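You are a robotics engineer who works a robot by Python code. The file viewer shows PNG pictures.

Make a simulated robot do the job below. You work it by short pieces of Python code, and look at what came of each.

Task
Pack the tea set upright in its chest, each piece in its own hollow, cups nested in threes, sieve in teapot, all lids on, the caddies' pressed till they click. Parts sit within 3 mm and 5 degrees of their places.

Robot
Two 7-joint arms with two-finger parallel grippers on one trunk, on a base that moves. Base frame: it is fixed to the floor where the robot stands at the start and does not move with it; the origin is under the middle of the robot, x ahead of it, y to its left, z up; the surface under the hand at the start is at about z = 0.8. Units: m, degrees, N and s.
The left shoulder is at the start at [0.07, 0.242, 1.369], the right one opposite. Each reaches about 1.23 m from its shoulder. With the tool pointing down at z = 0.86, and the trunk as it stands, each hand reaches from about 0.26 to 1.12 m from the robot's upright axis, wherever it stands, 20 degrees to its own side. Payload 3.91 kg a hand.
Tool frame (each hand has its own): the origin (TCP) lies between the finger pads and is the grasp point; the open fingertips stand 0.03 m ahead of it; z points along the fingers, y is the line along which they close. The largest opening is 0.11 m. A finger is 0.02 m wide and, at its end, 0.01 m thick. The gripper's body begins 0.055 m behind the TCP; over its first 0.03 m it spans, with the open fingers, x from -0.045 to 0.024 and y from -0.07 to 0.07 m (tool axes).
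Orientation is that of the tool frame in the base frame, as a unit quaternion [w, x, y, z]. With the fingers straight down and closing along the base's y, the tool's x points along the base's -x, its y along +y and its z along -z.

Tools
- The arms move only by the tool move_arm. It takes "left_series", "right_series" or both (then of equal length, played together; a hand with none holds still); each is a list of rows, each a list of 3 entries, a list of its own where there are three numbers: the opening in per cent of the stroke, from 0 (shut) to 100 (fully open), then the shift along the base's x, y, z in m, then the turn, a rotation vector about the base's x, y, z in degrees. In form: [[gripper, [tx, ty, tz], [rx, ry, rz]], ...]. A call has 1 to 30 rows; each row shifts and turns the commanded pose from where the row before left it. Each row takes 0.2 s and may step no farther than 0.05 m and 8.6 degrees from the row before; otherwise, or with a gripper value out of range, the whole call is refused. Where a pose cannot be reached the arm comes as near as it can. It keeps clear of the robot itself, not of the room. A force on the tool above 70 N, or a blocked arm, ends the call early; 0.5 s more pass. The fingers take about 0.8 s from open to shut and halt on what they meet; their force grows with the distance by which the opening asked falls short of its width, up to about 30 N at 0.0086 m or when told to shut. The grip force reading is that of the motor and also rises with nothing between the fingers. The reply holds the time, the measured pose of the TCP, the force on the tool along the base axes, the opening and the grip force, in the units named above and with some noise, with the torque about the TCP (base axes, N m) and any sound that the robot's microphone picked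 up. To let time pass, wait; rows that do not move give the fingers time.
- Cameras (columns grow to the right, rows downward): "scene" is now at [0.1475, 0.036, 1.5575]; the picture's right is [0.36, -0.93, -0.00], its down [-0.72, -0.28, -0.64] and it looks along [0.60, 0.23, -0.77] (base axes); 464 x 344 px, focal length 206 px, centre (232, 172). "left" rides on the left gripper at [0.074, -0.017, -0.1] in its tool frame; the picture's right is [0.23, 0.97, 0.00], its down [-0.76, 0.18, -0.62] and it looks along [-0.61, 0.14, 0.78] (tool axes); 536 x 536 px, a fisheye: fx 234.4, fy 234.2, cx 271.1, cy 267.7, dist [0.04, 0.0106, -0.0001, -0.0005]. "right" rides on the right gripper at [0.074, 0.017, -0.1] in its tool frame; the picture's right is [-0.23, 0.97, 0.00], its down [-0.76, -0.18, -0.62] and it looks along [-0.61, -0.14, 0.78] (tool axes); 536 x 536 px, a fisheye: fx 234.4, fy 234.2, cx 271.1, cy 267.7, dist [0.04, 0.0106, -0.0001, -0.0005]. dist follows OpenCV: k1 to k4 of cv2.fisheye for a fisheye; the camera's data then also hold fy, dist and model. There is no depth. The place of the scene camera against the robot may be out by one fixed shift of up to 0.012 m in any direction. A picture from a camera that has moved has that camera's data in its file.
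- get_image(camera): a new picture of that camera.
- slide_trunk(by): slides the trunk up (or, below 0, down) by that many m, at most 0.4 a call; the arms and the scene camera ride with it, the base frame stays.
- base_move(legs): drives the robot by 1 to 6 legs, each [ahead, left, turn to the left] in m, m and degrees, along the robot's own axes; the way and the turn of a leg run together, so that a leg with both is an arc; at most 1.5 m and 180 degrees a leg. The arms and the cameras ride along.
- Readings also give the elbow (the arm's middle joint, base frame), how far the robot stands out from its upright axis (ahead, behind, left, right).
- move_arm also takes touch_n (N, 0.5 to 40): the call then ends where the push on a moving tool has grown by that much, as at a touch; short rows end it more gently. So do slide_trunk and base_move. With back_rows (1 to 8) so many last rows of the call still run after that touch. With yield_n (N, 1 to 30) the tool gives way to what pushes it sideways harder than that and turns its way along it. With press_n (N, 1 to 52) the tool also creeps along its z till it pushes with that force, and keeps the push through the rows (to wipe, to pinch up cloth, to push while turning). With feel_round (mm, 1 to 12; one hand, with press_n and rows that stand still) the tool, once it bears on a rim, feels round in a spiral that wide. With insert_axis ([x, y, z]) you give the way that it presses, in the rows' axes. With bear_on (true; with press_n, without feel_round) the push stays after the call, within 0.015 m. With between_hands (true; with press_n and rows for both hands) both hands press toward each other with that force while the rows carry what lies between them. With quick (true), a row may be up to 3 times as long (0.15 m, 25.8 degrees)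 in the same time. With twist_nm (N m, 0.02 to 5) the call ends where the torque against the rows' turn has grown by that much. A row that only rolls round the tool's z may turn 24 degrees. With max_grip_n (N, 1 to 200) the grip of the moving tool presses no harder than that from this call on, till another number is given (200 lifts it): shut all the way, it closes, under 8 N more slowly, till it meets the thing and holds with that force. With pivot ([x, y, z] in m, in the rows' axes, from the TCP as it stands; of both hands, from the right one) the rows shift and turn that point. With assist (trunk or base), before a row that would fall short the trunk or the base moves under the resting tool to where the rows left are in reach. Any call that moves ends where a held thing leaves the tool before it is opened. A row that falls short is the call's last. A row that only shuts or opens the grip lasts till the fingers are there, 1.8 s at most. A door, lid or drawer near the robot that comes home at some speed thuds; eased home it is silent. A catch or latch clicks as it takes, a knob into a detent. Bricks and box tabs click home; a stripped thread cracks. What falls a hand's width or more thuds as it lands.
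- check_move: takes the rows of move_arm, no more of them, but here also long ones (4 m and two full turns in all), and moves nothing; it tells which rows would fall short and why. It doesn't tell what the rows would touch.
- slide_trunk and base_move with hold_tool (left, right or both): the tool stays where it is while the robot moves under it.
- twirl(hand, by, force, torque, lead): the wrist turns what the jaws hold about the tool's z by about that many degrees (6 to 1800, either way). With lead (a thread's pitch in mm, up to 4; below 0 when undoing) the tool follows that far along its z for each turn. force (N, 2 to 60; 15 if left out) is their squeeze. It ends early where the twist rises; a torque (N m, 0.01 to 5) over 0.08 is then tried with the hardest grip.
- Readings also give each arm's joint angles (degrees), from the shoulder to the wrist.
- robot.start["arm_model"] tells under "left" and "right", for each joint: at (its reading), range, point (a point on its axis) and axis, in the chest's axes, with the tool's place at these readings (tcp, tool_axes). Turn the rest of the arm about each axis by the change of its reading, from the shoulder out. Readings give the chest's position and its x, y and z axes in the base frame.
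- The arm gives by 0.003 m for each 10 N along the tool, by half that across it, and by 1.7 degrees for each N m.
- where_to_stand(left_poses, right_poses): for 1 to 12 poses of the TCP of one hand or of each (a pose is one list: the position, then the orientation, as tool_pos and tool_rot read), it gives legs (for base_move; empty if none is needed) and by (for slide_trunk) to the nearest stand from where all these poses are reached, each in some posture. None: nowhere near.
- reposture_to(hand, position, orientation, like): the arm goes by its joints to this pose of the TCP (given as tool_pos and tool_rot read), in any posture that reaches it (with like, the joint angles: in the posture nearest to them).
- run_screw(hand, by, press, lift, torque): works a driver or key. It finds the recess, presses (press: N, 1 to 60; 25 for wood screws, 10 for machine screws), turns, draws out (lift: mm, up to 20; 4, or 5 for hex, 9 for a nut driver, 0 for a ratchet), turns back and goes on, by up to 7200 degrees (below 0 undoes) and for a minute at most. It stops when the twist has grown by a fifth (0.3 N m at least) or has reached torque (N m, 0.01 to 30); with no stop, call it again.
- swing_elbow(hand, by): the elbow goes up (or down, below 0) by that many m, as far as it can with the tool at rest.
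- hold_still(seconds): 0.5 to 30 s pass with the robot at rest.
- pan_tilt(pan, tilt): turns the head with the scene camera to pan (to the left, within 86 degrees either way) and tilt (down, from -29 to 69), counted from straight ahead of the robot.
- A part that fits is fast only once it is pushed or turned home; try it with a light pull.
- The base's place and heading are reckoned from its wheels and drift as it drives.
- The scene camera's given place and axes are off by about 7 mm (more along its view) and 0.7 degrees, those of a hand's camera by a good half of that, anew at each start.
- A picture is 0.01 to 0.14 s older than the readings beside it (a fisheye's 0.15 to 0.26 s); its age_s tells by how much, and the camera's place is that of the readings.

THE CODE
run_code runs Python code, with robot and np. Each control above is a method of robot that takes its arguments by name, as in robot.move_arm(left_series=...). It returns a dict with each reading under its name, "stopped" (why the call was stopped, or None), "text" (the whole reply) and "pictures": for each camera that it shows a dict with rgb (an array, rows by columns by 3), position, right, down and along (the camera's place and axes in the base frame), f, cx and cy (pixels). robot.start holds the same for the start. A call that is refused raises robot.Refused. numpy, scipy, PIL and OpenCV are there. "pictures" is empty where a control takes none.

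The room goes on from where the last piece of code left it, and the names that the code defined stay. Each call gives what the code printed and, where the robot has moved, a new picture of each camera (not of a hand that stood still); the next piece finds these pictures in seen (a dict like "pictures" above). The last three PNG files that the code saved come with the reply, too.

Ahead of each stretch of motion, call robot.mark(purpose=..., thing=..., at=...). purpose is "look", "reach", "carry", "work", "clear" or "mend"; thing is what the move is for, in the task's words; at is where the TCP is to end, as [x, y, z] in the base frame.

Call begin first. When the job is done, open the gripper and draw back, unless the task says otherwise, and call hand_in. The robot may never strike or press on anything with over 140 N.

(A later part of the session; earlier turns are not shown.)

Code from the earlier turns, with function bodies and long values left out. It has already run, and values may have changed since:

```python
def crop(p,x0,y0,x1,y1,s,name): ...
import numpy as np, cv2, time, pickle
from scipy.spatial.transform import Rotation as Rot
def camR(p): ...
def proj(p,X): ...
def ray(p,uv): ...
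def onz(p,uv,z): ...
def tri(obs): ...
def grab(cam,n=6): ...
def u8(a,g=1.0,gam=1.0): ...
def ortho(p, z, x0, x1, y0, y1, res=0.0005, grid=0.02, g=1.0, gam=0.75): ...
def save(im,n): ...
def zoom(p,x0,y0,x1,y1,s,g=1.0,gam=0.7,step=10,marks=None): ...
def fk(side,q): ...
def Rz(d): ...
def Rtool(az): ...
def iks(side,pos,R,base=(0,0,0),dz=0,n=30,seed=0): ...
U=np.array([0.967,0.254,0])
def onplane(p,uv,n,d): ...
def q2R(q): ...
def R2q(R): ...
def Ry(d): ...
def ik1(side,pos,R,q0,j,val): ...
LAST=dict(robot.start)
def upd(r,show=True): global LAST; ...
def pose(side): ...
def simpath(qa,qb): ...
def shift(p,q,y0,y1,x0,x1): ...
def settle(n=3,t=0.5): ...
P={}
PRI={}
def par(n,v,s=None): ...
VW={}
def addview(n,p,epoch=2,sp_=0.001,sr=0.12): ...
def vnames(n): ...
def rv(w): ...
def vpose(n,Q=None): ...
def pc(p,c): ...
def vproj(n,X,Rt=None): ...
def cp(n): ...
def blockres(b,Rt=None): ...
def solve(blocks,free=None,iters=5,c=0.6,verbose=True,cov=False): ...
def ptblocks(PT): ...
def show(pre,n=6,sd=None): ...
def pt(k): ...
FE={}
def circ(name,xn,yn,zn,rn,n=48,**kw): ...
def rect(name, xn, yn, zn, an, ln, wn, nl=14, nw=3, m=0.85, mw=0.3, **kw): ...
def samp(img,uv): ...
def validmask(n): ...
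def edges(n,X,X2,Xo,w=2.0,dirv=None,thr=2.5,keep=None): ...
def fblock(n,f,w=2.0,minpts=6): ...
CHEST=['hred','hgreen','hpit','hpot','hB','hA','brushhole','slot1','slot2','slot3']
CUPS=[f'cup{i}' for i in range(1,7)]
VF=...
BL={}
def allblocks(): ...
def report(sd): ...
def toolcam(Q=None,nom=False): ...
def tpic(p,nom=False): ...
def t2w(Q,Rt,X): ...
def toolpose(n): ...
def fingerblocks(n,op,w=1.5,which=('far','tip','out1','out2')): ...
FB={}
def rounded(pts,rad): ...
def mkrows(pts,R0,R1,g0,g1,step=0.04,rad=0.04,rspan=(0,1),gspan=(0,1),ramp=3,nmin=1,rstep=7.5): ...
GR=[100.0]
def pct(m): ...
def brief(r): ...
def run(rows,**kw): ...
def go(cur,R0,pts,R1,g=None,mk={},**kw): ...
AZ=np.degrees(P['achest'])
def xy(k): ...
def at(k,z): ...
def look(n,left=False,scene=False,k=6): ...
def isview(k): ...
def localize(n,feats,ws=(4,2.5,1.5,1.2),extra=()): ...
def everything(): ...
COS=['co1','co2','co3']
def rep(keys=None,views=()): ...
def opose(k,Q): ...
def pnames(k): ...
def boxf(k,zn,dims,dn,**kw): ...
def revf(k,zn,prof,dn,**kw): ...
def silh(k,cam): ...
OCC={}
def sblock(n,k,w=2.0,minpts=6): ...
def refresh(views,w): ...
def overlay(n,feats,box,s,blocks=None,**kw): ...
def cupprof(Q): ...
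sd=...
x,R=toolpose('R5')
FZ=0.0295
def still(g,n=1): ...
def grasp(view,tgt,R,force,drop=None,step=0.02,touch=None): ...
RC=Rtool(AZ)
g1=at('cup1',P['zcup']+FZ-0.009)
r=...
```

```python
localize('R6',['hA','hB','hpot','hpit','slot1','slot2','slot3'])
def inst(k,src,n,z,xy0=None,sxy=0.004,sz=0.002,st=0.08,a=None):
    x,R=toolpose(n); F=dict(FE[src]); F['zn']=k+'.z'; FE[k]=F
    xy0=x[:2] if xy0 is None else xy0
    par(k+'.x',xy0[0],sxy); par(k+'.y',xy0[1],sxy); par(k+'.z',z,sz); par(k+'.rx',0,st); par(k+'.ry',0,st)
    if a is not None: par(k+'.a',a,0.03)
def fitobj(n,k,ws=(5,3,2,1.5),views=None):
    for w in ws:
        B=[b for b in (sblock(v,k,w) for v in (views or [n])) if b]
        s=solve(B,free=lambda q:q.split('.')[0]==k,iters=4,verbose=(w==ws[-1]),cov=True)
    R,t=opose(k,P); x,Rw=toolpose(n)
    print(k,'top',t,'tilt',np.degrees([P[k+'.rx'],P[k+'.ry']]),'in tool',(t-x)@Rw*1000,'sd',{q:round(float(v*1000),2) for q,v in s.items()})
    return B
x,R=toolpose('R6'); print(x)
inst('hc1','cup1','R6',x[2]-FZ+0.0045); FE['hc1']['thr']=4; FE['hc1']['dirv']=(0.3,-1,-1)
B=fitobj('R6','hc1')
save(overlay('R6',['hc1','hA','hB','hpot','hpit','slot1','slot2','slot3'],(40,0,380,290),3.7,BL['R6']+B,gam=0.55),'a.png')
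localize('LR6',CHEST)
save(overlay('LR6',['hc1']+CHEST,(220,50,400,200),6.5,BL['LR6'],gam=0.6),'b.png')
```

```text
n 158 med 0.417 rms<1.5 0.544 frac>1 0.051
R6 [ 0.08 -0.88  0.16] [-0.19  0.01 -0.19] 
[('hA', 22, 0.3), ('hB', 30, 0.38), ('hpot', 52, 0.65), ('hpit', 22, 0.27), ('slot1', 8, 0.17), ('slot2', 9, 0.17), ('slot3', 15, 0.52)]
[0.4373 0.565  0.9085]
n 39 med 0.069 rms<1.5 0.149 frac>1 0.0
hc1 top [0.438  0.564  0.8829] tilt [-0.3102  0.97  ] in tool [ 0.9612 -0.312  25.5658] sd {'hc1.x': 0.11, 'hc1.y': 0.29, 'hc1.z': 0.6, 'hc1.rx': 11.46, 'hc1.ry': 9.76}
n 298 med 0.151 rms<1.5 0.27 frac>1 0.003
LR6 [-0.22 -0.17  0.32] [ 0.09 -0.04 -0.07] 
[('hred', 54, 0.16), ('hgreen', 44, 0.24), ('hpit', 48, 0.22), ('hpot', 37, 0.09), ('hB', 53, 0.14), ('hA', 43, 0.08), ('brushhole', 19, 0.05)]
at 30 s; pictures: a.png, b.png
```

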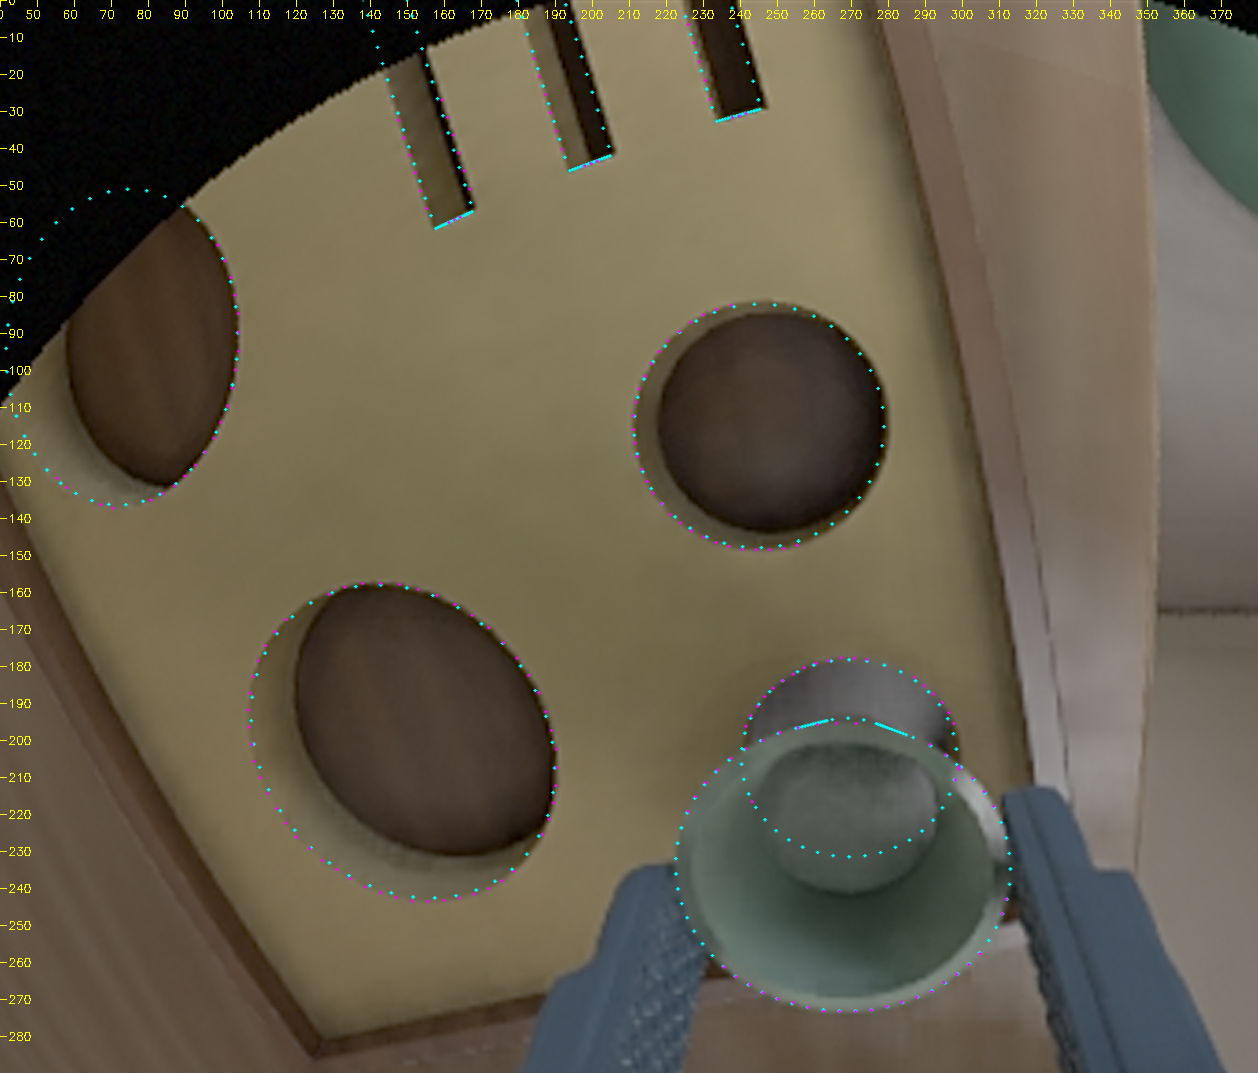

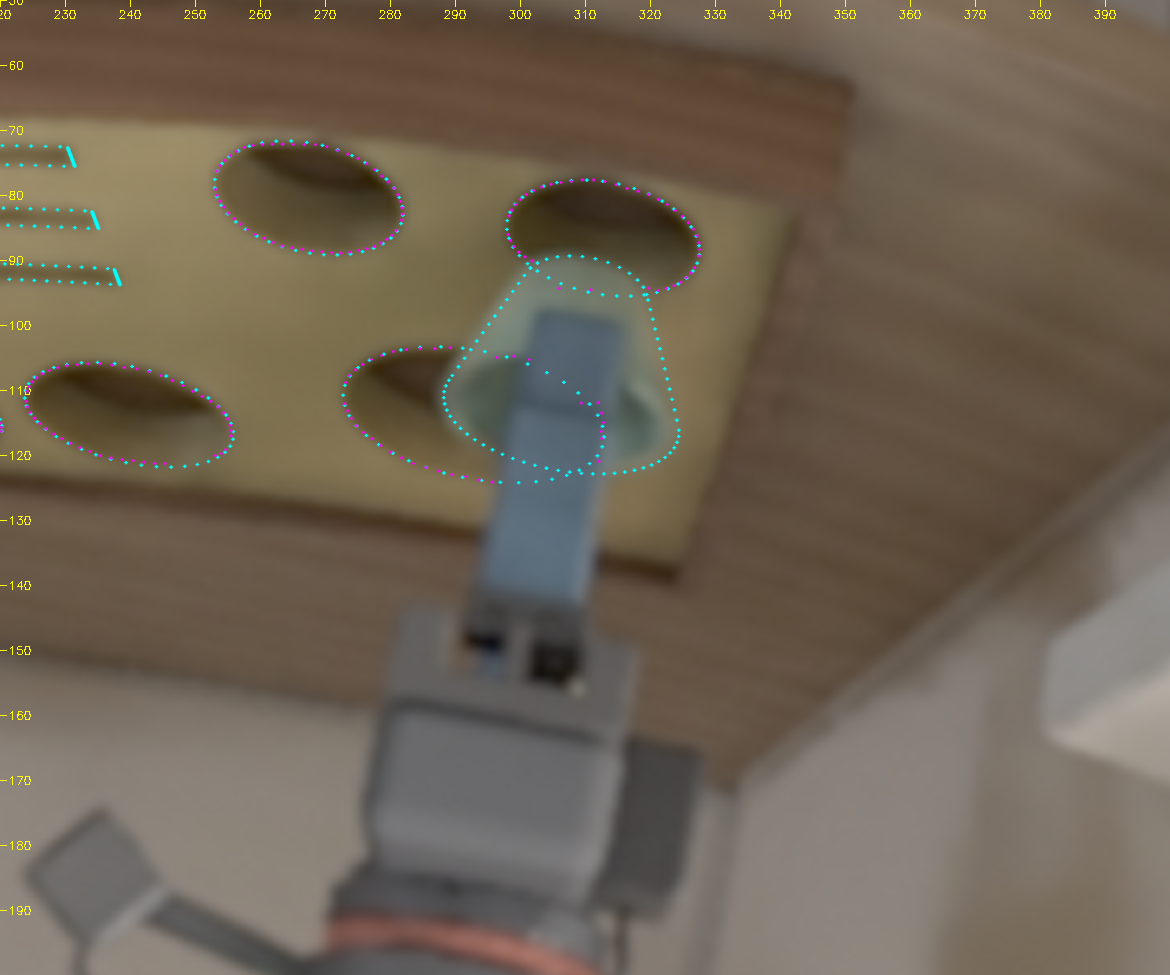

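```python
par('bright',0.3,0.5); par('bleft',0.5,0.7)
def contrast(b):
    img=VW[b['view']]['p']['rgb']; d=1.5 if VW[b['view']]['cam']=='right' else 2.2
    a=samp(img,(b['uv']+b['nrm']*d)[None])[0].mean(1); c=samp(img,(b['uv']-b['nrm']*d)[None])[0].mean(1)
    return (a-c)/(a+c+1e-6)
def blockres(b,Rt=None):
    Rt=vpose(b['view']) if Rt is None else Rt
    d=pc(VW[b['view']]['p'],(b['fn'](P,Rt)-Rt[1])@Rt[0])-b['uv']
    if b['nrm'] is None: return d.ravel()
    if 'k' not in b: b['k']=contrast(b)
    return (d*b['nrm']).sum(1)-P['b'+VW[b['view']]['cam']]*b['k']
def vnames(n):
    v=VW[n]; a=[f'{n}.{i}' for i in range(6)]+[f"m{v['cam']}.{i}" for i in range(6)]
    if v['epoch']!=2: a+=[f"e{v['epoch']}.{i}" for i in range(3)]
    return a
_solve=solve
def solve(blocks,**kw):
    for b in blocks:
        k='b'+VW[b['view']]['cam']
        if b['nrm'] is not None and k not in b['names']: b['names']=b['names']+[k]
    return _solve(blocks,**kw)
# hollow floors
par('zfloor',0.8085)
def floorvis(k):
    def f(n,X,out,r):
        c=vpose(n)[1]; Y=X+(c-X)*((P['zfoam']-X[:,2])/(c[2]-X[:,2]))[:,None]; d=np.linalg.norm(c-X,axis=1)
        return P[k+'.r']-np.linalg.norm(Y[:,:2]-xy(k),axis=1)>3.0*d/234
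    return f
for k in CHEST[:6]: circ(k+'F',k+'.x',k+'.y','zfloor',k+'.r',n=40,dirv=(1,1,0.3),vis=floorvis(k),thr=3)
# chest wall, inner top edge and foam edge
c0=(pt('chestNR')+pt('chestFR')+pt('chestFL')+pt('chestNL'))/4
par('ch.x',c0[0]); par('ch.y',c0[1]); par('chLi',0.313); par('chWi',0.213); par('zwall',0.839); par('chLo',0.329); par('chWo',0.229)
def sepf(n,X,out,dz):
    u=vproj(n,X); o=vproj(n,X+out*1e-4)-u; tg=vproj(n,X+np.stack([-out[:,1],out[:,0],out[:,2]],1)*1e-4)-u; tg/=np.linalg.norm(tg,axis=1,keepdims=True)
    nr=np.stack([tg[:,1],-tg[:,0]],1); nr*=np.sign((o*nr).sum(1))[:,None]; return ((vproj(n,X+[0,0,dz])-u)*nr).sum(1)
rect('wallin','ch.x','ch.y','zwall','achest','chLi','chWi',nl=50,nw=36,m=0.96,mw=0.94,dirv=(-1,-1,0),vis=lambda n,X,o,r:sepf(n,X,o,-0.01)>0.1,thr=5)
rect('foamedge','ch.x','ch.y','zfoam','achest','chLi','chWi',nl=50,nw=36,m=0.96,mw=0.94,dirv=(-1,-1,0),vis=lambda n,X,o,r:sepf(n,X,o,0.01)>3,thr=5)
FLO=[k+'F' for k in CHEST[:6]]; WAL=['wallin','foamedge']
VF['R4']+=FLO+WAL; VF['L0']+=FLO+WAL; VF['L4']+=FLO+WAL; VF['R6']+=['hBF','hpotF','hpitF']+WAL
del BL['LR6'],VF['LR6']
for w in(3,2.5,1.5,1.2):
    refresh(VF,w); sd=solve(everything(),iters=4,cov=True)
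rep(['f','bright','bleft','zcup','rcup','cupH','cuprb','zfoam','zfloor','zwall','ch','chLi','chWi','achest','zco','coL','coW','slotL','slotW']+CHEST,['R4','R5','R6'])
save(overlay('R6',VF['R6'],(30,0,380,300),3.6,BL['R6'],gam=0.55),'a.png')
save(overlay('L4',VF['L4'],(140,35,370,150),5.6,BL['L4'],gam=0.6),'b.png')
```

```text
n 5153 med 0.082 rms<1.5 0.206 frac>1 0.021
n 5120 med 0.081 rms<1.5 0.205 frac>1 0.017
n 5079 med 0.081 rms<1.5 0.205 frac>1 0.009
n 5085 med 0.08 rms<1.5 0.195 frac>1 0.005
mright [ 1.08 -1.47  0.42] [-0.05  0.27 -0.12] ('+-', array([0.21, 0.59, 0.72, 0.07, 0.07, 0.05]))
R4 [-1.14  1.25  0.16] [-0.04 -0.08 -0.05] 
R5 [ 0.92 -0.94 -0.28] [ 0.03 -0.03  0.06] 
R6 [ 0.3  -0.34 -0.65] [-0.08 -0.02 -0.07] 
{'zcup': (843.01, 1.04), 'rcup': (27.99, 0.07), 'cupH': (36.97, 0.24), 'cuprb': (14.71, 0.14), 'bright': (181.21, 44.32), 'zco': (866.72, 1.03), 'coL': (59.43, 0.18), 'coW': (7.23, 0.14), 'bleft': (655.82, 47.55), 'hred.x': (583.05, 0.59), 'hred.y': (375.97, 0.66), 'zfoam': (828.98, 1.08), 'hred.r': (21.15, 0.12), 'hgreen.x': (649.09, 0.65), 'hgreen.y': (409.77, 0.7), 'hgreen.r': (30.23, 0.13), 'hpit.x': (613.37, 0.64), 'hpit.y': (479.67, 0.78), 'hpit.r': (36.22, 0.12), 'hpot.x': (543.87, 0.66), 'hpot.y': (576.32, 0.94), 'hpot.r': (41.2, 0.12), 'hB.x': (464.93, 0.63), 'hB.y': (498.05, 0.81), 'hB.r': (24.44, 0.09), 'hA.x': (436.45, 0.69), 'hA.y': (566.37, 0.93), 'hA.r': (24.44, 0.1), 'brushhole.x': (525.82, 0.61), 'brushhole.y': (346.87, 0.66), 'brushhole.r': (8.19, 0.15), 'slot1.x': (488.48, 0.59), 'slot1.y': (410.34, 0.71), 'achest': (112.68, 0.1), 'slotL': (61.99, 0.29), 'slotW': (9.49, 0.12), 'slot2.x': (514.34, 0.58), 'slot2.y': (421.09, 0.71), 'slot3.x': (540.2, 0.58), 'slot3.y': (431.9, 0.72), 'zfloor': (807.96, 1.12), 'ch.x': (546.34, 1.22), 'ch.y':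 (490.53, 1.04), 'chLi': (309.42, 0.84), 'chWi': (211.8, 2.55), 'zwall': (834.86, 2.25), 'f.hw': (9.37, 0.29), 'f.d': (0.36, 0.14), 'f.z': (29.36, 0.83), 'f.hwo': (9.37, 0.34), 'f.t1': (10.31, 0.25), 'f.hw2': (9.94, 0.32), 'f.t2': (14.49, 0.21)}
at 30 s; pictures: a.png, b.png
```

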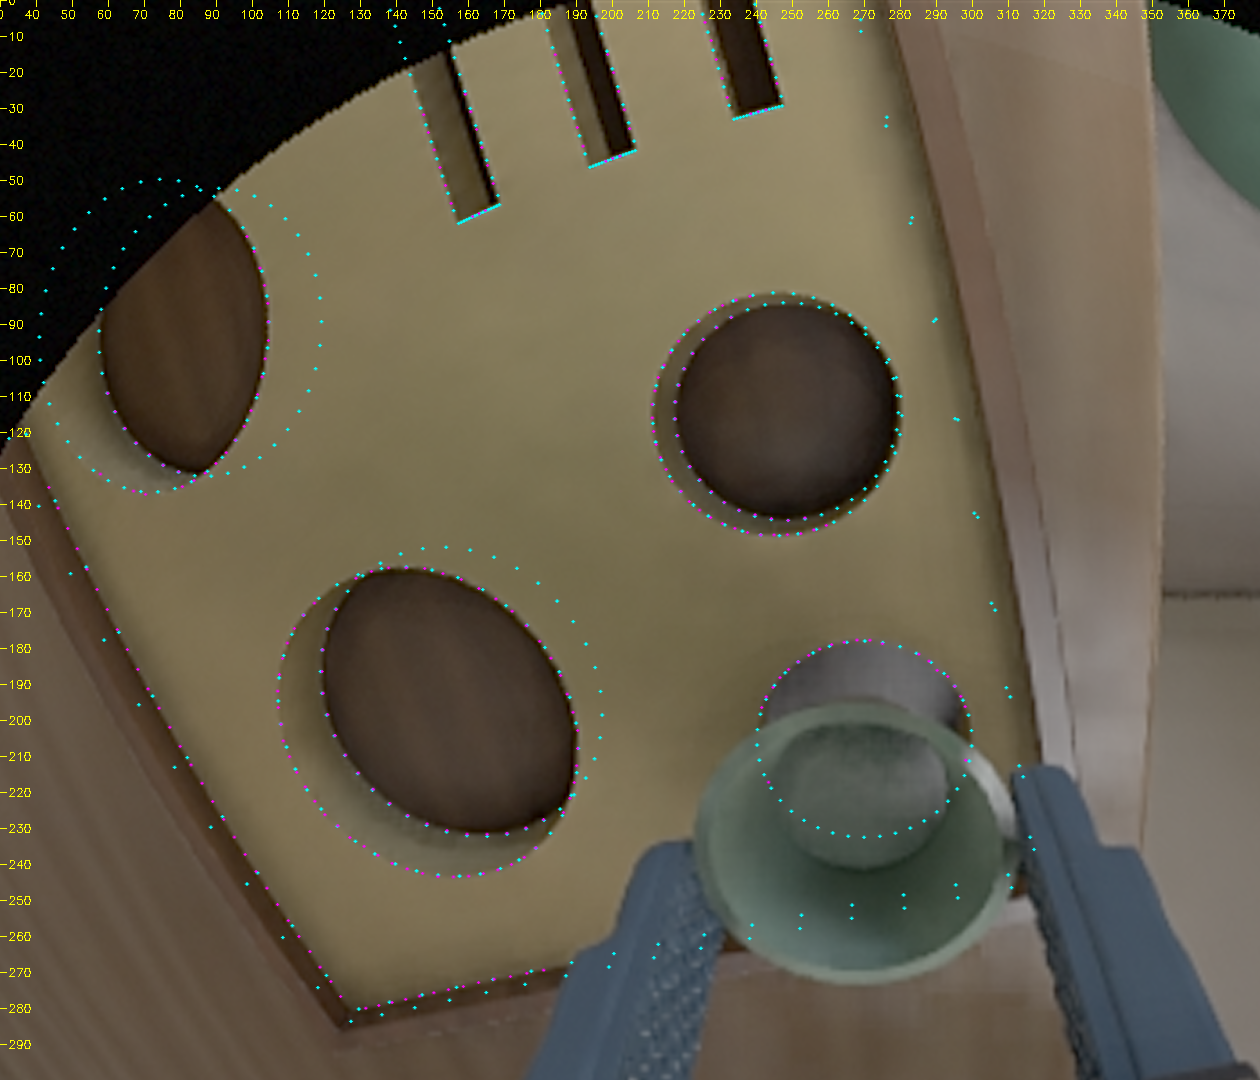

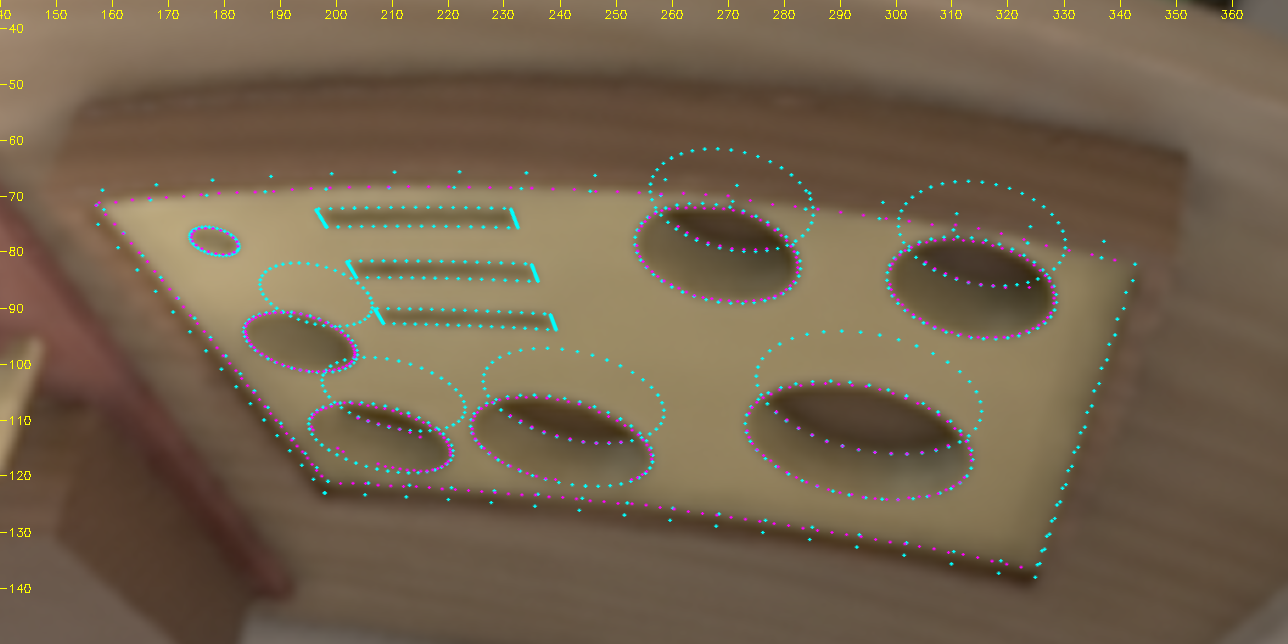

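```python
A1=np.array([np.cos(P['achest']),np.sin(P['achest']),0]); A2=np.array([A1[1],-A1[0],0])   # long axis, and away from robot
P['ch.x']-=0.0028*A2[0]; P['ch.y']-=0.0028*A2[1]; P['chWi']+=0.0056; P['zwall']=0.8395
for w in(3,2,1.2):
    refresh(['R4','L0','L4','R6'],w); sd=solve(everything(),iters=4,cov=True)
rep(['zfoam','zfloor','zwall','ch','chLi','chWi','achest','hA'],['R6'])
print('hA in chest',(at('hA',0)-at('ch',0))@A1,(at('hA',0)-at('ch',0))@A2)
save(overlay('R6',WAL,(30,0,380,300),3.6,BL['R6'],gam=0.55),'a.png')
B=fitobj('R6','hc1')
def obot(k,H):
    R,t=opose(k,P); return t-R[:,2]*H
x,R=toolpose('R6'); b=obot('hc1',P['cupH']); d=at('hA',P['zfloor'])-b; print('move',d,'tip z at end',x[2]+d[2]-FZ)
```

```text
n 5107 med 0.08 rms<1.5 0.197 frac>1 0.013
n 5100 med 0.08 rms<1.5 0.196 frac>1 0.008
n 5084 med 0.08 rms<1.5 0.195 frac>1 0.005
mright [ 1.08 -1.47  0.42] [-0.05  0.27 -0.12] ('+-', array([0.21, 0.59, 0.72, 0.07, 0.07, 0.05]))
R6 [ 0.3  -0.34 -0.65] [-0.08 -0.02 -0.07] 
{'zfoam': (828.98, 1.08), 'hA.x': (436.45, 0.69), 'hA.y': (566.37, 0.93), 'hA.r': (24.44, 0.1), 'achest': (112.68, 0.1), 'zfloor': (807.96, 1.12), 'ch.x': (546.35, 1.22), 'ch.y': (490.53, 1.04), 'chLi': (309.43, 0.84), 'chWi': (211.78, 2.55), 'zwall': (834.84, 2.25)}
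hA in chest 0.11234172989347 -0.07215642237448226
n 65 med 0.1 rms<1.5 0.163 frac>1 0.0
hc1 top [0.4381 0.5648 0.882 ] tilt [0.8195 1.3174] in tool [ 0.9782 -0.2803 25.8609] sd {'hc1.x': 0.11, 'hc1.y': 0.13, 'hc1.z': 0.3, 'hc1.rx': 4.37, 'hc1.ry': 10.35}
move [-0.0007  0.0011 -0.037 ] tip z at end 0.8412696876436764
at 30 s; pictures: a.png
```

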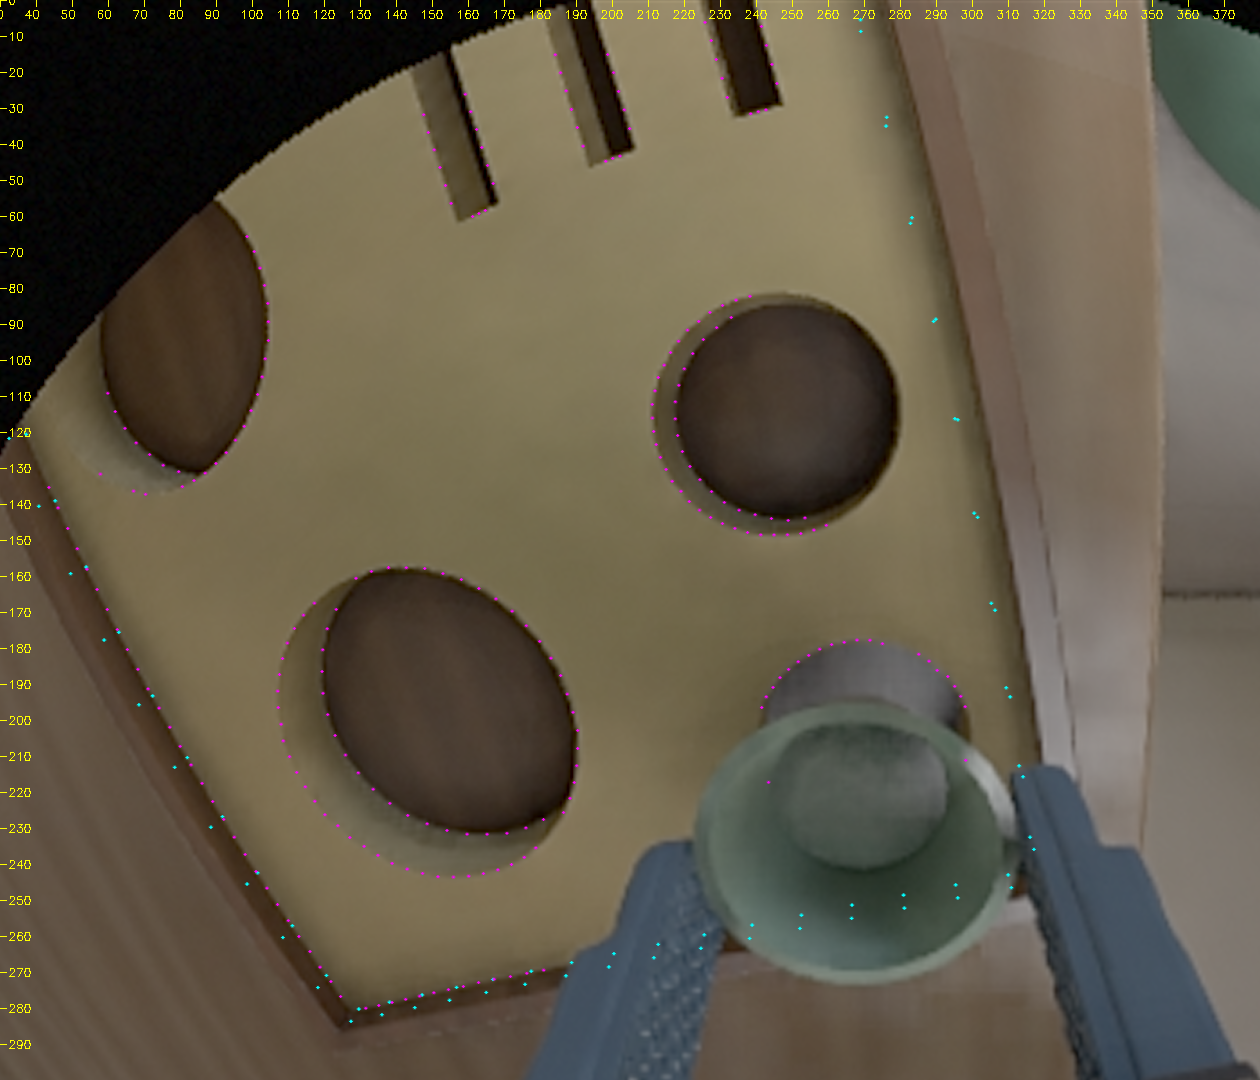

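```python
def lower(d,over=0.0015,slow=0.005,touch=2.5,w=None,first=0.012,**kw):
    """shift sideways by d[:2] in the first part of the way, go down by -d[2] (+over), the last part slowly"""
    h=-d[2]; w=np.zeros(3) if w is None else np.degrees(w); g=GR[0]; a=min(first,max(h-slow,0)*0.5)
    rows=[[g,[d[0]*.6,d[1]*.6,-a*.3],(w*.6).tolist()],[g,[d[0]*.4,d[1]*.4,-a*.7],(w*.4).tolist()]]
    rest=h-slow-a; n=int(np.ceil(rest/0.005)) if rest>1e-4 else 0
    rows+=[[g,[0,0,-rest/n],[0,0,0]] for i in range(n)]
    m=int(np.ceil((slow+over)/0.0015)); rows+=[[g,[0,0,-(slow+over)/m],[0,0,0]] for i in range(m)]
    rows=[[float(r[0]),[float(a) for a in r[1]],[float(a) for a in r[2]]] for r in rows]
    return run(rows,touch_n=touch,**kw)
z0=LAST['right_tool_pos'][2]
r=lower([-0.0012,0.0014,-0.037])
print('went down',z0-r['right_tool_pos'][2])
look('R7',left=True)
localize('R7',['hB','hpot','hBF','hpotF','foamedge'])
x,R=toolpose('R7'); print(x,LAST['right_wrist_force'])
inst('hc1b','hc1','R7',x[2]-0.0259); B=fitobj('R7','hc1b'); print(at('hA',P['zfloor']+P['cupH']))
save(overlay('R7',['hc1b']+VF['R7'],(30,0,380,300),3.6,BL['R7']+B,gam=0.55),'a.png')
```

```text
t 32.5 stop None pos [0.4364, 0.5681, 0.8697] F [0.3, 1.1, 0.2] T [0.0, -0.02, 0.03] open 0.0551 gf 9.9 q [54.3, -0.9, -83.2, 67.0, 54.1, -82.4, -7.4] elb [0.5309, 0.0794, 1.1521] trunk [-0.909, 0.031]
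went down 0.03759999999999997
n 186 med 0.084 rms<1.5 0.217 frac>1 0.011
R7 [ 0.54 -1.05 -0.94] [-0.03 -0.13 -0.08] 
[('hB', 39, 0.07), ('hpot', 52, 0.08), ('hBF', 26, 0.09), ('hpotF', 20, 0.24), ('foamedge', 49, 0.06)]
[0.4361 0.5688 0.8691] [0.3, 1.0, -1.1]
n 65 med 0.166 rms<1.5 0.258 frac>1 0.015
hc1b top [0.437  0.5667 0.8455] tilt [-1.7487  0.5586] in tool [ 2.1276  0.0482 23.5523] sd {'hc1b.x': 0.09, 'hc1b.y': 0.13, 'hc1b.z': 0.29, 'hc1b.rx': 4.67, 'hc1b.ry': 7.55}
[0.4365 0.5664 0.8449]
at 33 s; pictures: scene, right, a.png
```

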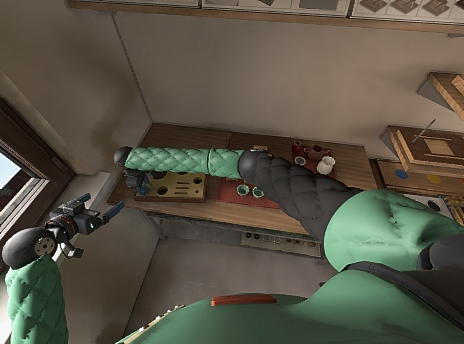

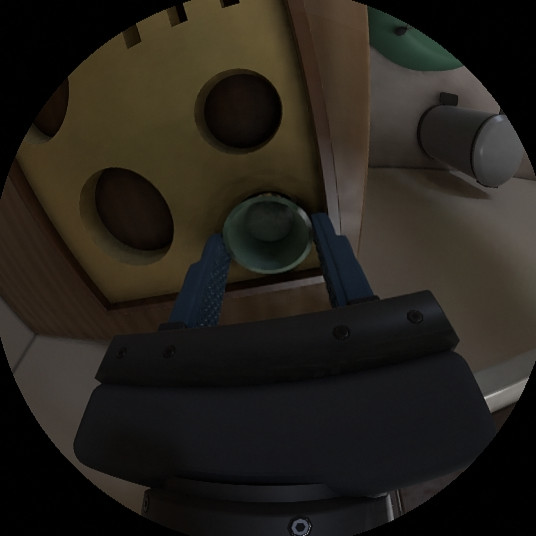

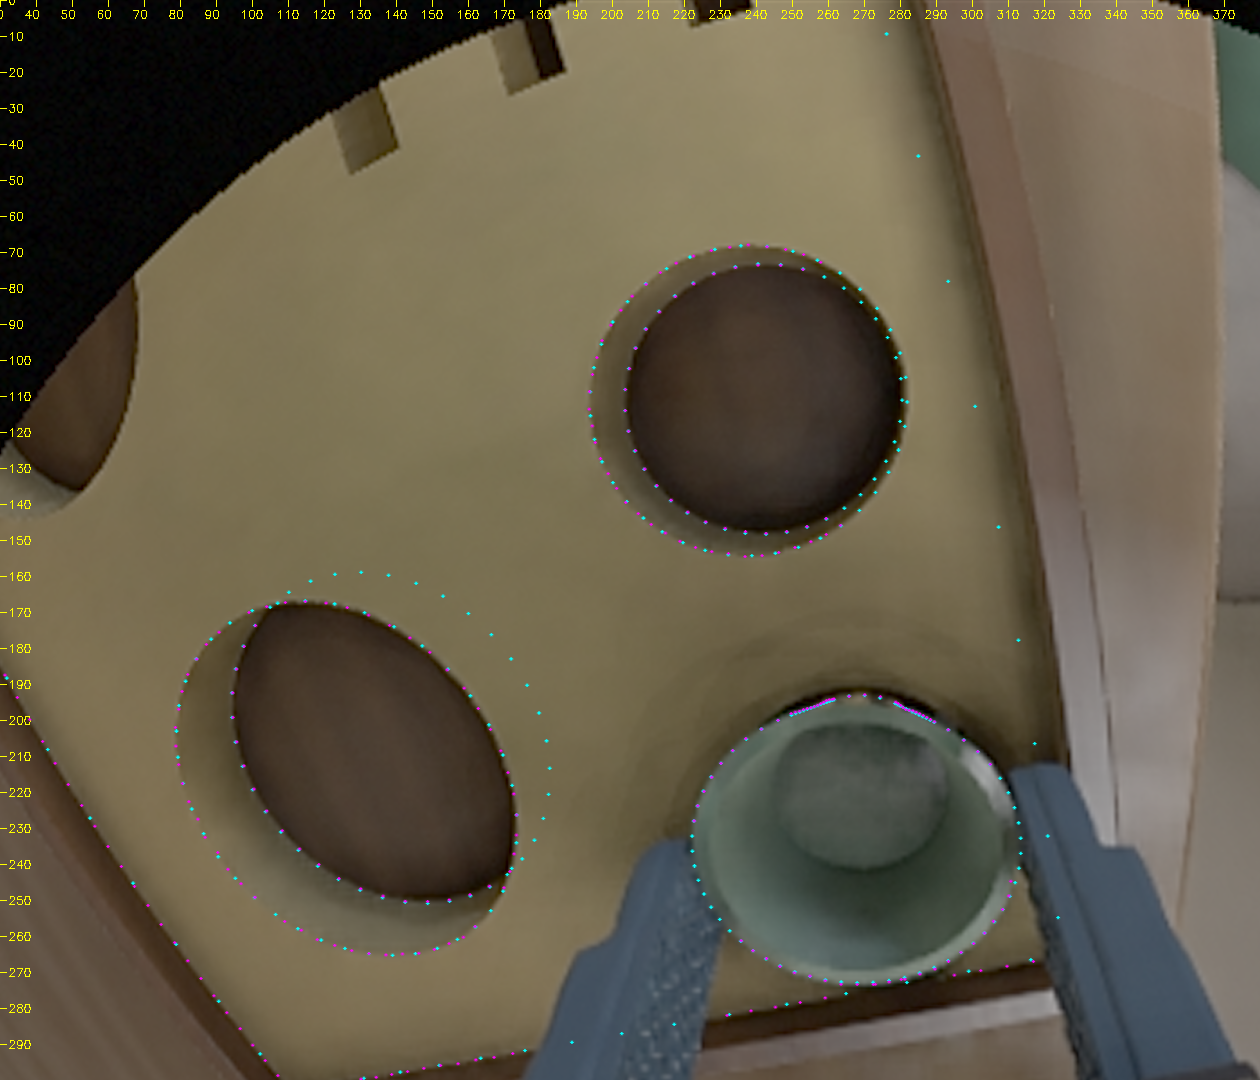

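```python
FE['foamedge']['vis']=lambda n,X,o,r:sepf(n,X,o,0.01)>(0.5 if VW[n]['cam']=='right' and n!='R4' else 3)
P['ch.x']-=0.0018*A2[0]; P['ch.y']-=0.0018*A2[1]; P['chWi']+=0.0036; P['zwall']=0.8395
FB['R7']=[]
for w in(3,2,1.2):
    refresh(['R4','L0','L4','R6','R7'],w); sd=solve(everything(),iters=4,cov=True)
rep(['zfoam','zfloor','zwall','ch','chLi','chWi','achest','hA'],['R6','R7'])
print('hA in chest',(at('hA',0)-at('ch',0))@A1,(at('hA',0)-at('ch',0))@A2, toolpose('R7')[0])
save(overlay('R7',WAL,(30,0,380,300),3.6,BL['R7'],gam=0.55),'a.png')
save(zoom(VW['LR7']['p'],270,50,370,150,10,gam=0.6),'b.png')
```

```text
n 5330 med 0.08 rms<1.5 0.199 frac>1 0.015
n 5320 med 0.081 rms<1.5 0.2 frac>1 0.01
n 5300 med 0.08 rms<1.5 0.196 frac>1 0.005
mright [ 1.12 -1.47  0.39] [-0.05  0.25 -0.12] ('+-', array([0.2 , 0.58, 0.72, 0.07, 0.07, 0.05]))
R6 [ 0.19 -0.08 -0.54] [-0.06  0.   -0.04] 
R7 [ 0.4  -0.77 -0.76] [-0.02 -0.1  -0.05] 
{'zfoam': (829.11, 1.02), 'hA.x': (436.27, 0.58), 'hA.y': (566.68, 0.77), 'hA.r': (24.45, 0.09), 'achest': (112.68, 0.09), 'zfloor': (807.89, 1.05), 'ch.x': (544.4, 0.53), 'ch.y': (489.86, 0.68), 'chLi': (310.16, 0.7), 'chWi': (215.9, 0.54), 'zwall': (838.23, 1.03)}
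hA in chest 0.11257457472151072 -0.07014952131789656 [0.4359 0.5691 0.8692]
at 33 s; pictures: a.png, b.png
```

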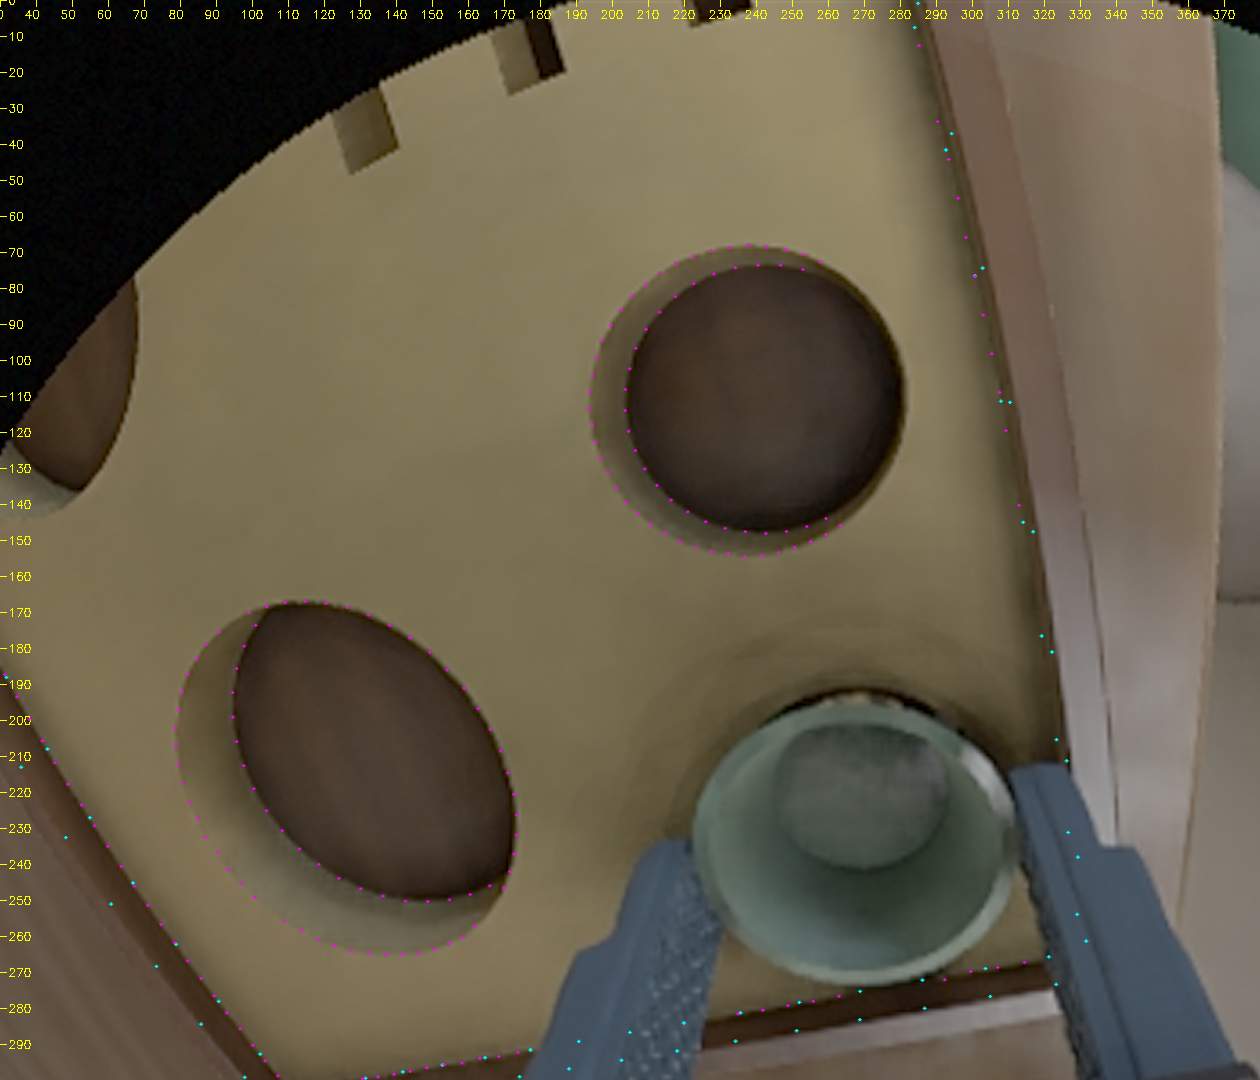

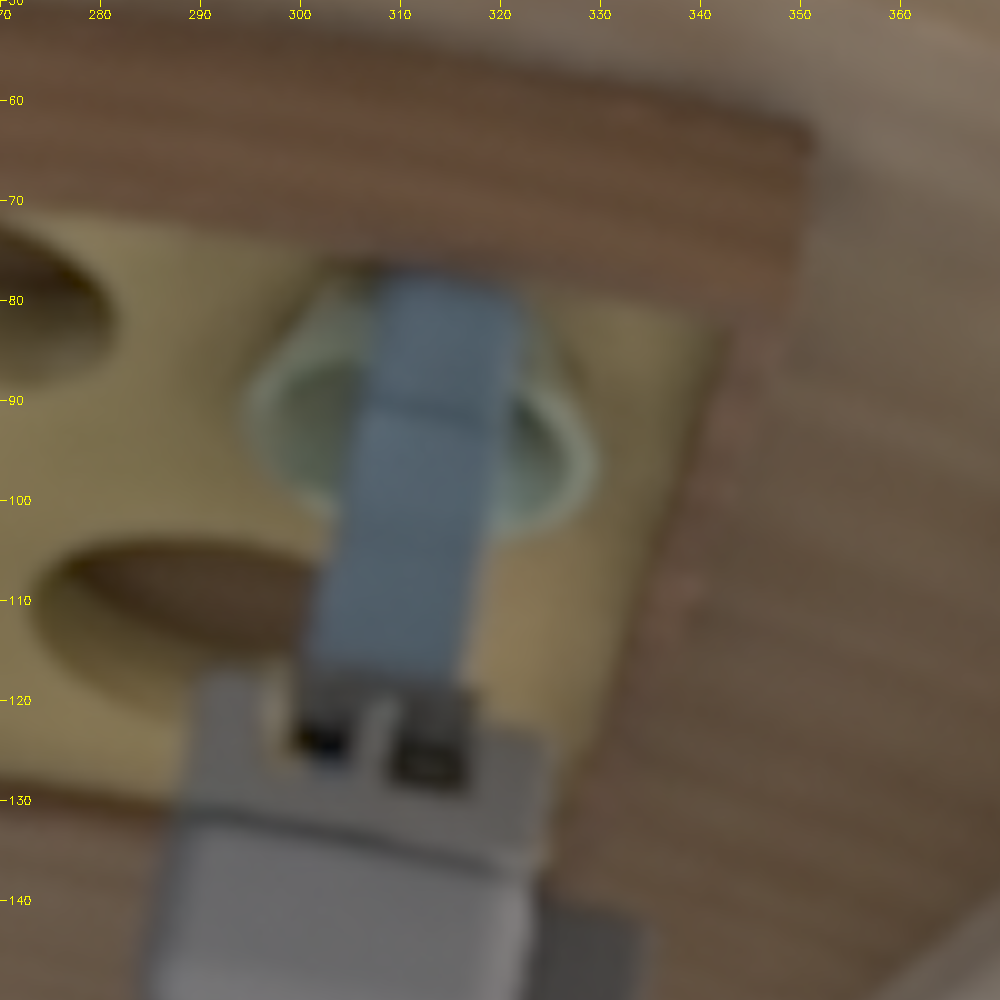

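```python
ZT=P['zcup']-P['cupH']; print('tray',ZT)
for k in ['redlid','greenlid','sieve','pitcher','redcad','greencad']: print(k,at(k,P[k+'.z']),P[k+'.r'])
par('ztray',ZT,0.002)
# chest lid
a=np.array([0.7935,-0.0345]); b=np.array([0.697,0.277]); al_=np.arctan2(*(b-a)[::-1]); c=(a+b)/2+0.116*np.array([np.sin(al_),-np.cos(al_)])
par('lid.x',c[0],0.005); par('lid.y',c[1],0.005); par('lid.z',0.879,0.003); par('lid.a',al_,0.02); par('lidL',0.326,0.004); par('lidW',0.232,0.004); par('lidH',0.062,0.01)
boxf('lid','lid.z',lambda Q:(Q['lidL'],Q['lidW'],Q['lidH']),['lidL','lidW','lidH'],thr=2,inner=True,ds=0.008)
par('han.x',c[0],0.006); par('han.y',c[1],0.006); par('han.z',0.899,0.004); par('han.a',al_,0.02); par('hanL',0.06,0.005); par('hanW',0.016,0.004); par('hanH',0.02,0.004)
boxf('han','han.z',lambda Q:(Q['hanL'],Q['hanW'],Q['hanH']),['hanL','hanW','hanH'],thr=4,dirv=(-1,-1,-0.3))
for k in('redlid','greenlid'):
    par(k+'H',0.016,0.004); revf(k,k+'.z',lambda Q,k=k:[(Q[k+'.r'],-Q[k+'H']),(Q[k+'.r'],0)],[k+'.r',k+'H'],thr=3)
FE['greenlid']['dirv']=(1,-1,0); FE['redlid']['dirv']=(-1,0.7,0.7)
for k,rb in(('redcad',0.0197),('greencad',0.0288)):
    par(k+'.rb',rb,0.002); par(k+'.hn',0.013,0.003); PRI[k+'.z']=(0.869,0.004)
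    revf(k,k+'.z',lambda Q,k=k:[(Q[k+'.rb'],Q['ztray']-Q['zcadtop'+k]),(Q[k+'.rb'],-Q[k+'.hn']),(Q[k+'.r'],-Q[k+'.hn']+1e-4),(Q[k+'.r'],0)],[k+'.r',k+'.rb',k+'.hn','zcadtop'+k],thr=3)
    par('zcadtop'+k,0.869,0.003)
def freeprof(k,zs,rs,s=0.003):
    for i,r_ in enumerate(rs): par(f'{k}r{i}',r_,s)
    par(k+'H',-zs[0],0.004); fr=np.array(zs)/-zs[0]
    return (lambda Q:[(Q[f'{k}r{i}'],fr[i]*Q[k+'H']) for i in range(len(rs))]),[f'{k}r{i}' for i in range(len(rs))]+[k+'H']
pf,dn=freeprof('pit',[-0.071,-0.058,-0.045,-0.032,-0.014,0],[0.027,0.033,0.035,0.033,0.027,0.0312]); revf('pitcher','pitcher.z',pf,dn,dirv=(-1,-1,-1),thr=8)
X=pt('teapot'); par('teapot.x',X[0]-0.001,0.004); par('teapot.y',X[1]-0.001,0.004); par('teapot.z',0.866,0.003)
pf,dn=freeprof('pot',[-0.06,-0.048,-0.033,-0.018,-0.007,0],[0.027,0.036,0.04,0.037,0.031,0.027]); revf('teapot','teapot.z',pf,dn,thr=2)
par('potmouth',0.023,0.002); circ('mouth','teapot.x','teapot.y','teapot.z','potmouth',dirv=(1,1,1),thr=3)
pf,dn=freeprof('siv',[-0.035,-0.0031,-0.003,0],[0.015,0.021,0.0288,0.0288],0.001); revf('sieve','sieve.z',pf,dn,dirv=(-0.5,-1,-1),thr=4)
X=pt('knob'); par('potlid.x',X[0],0.004); par('potlid.y',X[1],0.004); par('potlid.z',0.833,0.004)
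par('plR',0.029,0.002); par('plH',0.019,0.004); par('plK',0.008,0.002); par('plKH',0.013,0.003)
revf('potlid','potlid.z',lambda Q:[(Q['plR'],-Q['plH']-0.002),(Q['plR'],-Q['plH']),(Q['plK'],-Q['plKH']),(Q['plK'],0)],['plR','plH','plK','plKH'],thr=1.5)
X=pt('brushtip'); par('brush.x',X[0],0.004); par('brush.y',X[1],0.004); par('brush.z',0.889,0.003); par('brR',0.0062,0.001); par('brush.rx',0,0.03); par('brush.ry',0,0.03)
revf('brush','brush.z',lambda Q:[(Q['brR'],-0.082),(Q['brR'],-0.014),(0.002,0)],['brR'],thr=2,zmin=-0.06)
REST=['lid','han','redlid','greenlid','redcad','greencad','pitcher','teapot','mouth','sieve','potlid','brush']
save(overlay('R0',REST,(150,60,510,320),3.6,gam=0.6),'a.png')
save(overlay('R4',REST,(20,60,290,275),4.6,gam=0.6),'b.png')
save(overlay('L2',REST,(140,110,440,225),4.3,gam=0.6),'c.png')
```

```text
tray 0.8060525047945613
redlid [ 0.7623 -0.105   0.8223] 0.01998378594269921
greenlid [ 0.8356 -0.2163  0.8226] 0.029154932172223657
sieve [ 0.9047 -0.0548  0.8427] 0.028602943496903704
pitcher [ 0.9308 -0.1831  0.8765] 0.031051259977224223
redcad [ 1.0001 -0.0124  0.8702] 0.01689219455662378
greencad [ 0.7505 -0.2352  0.868 ] 0.026044090004352035
at 33 s; pictures: a.png, b.png, c.png
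```

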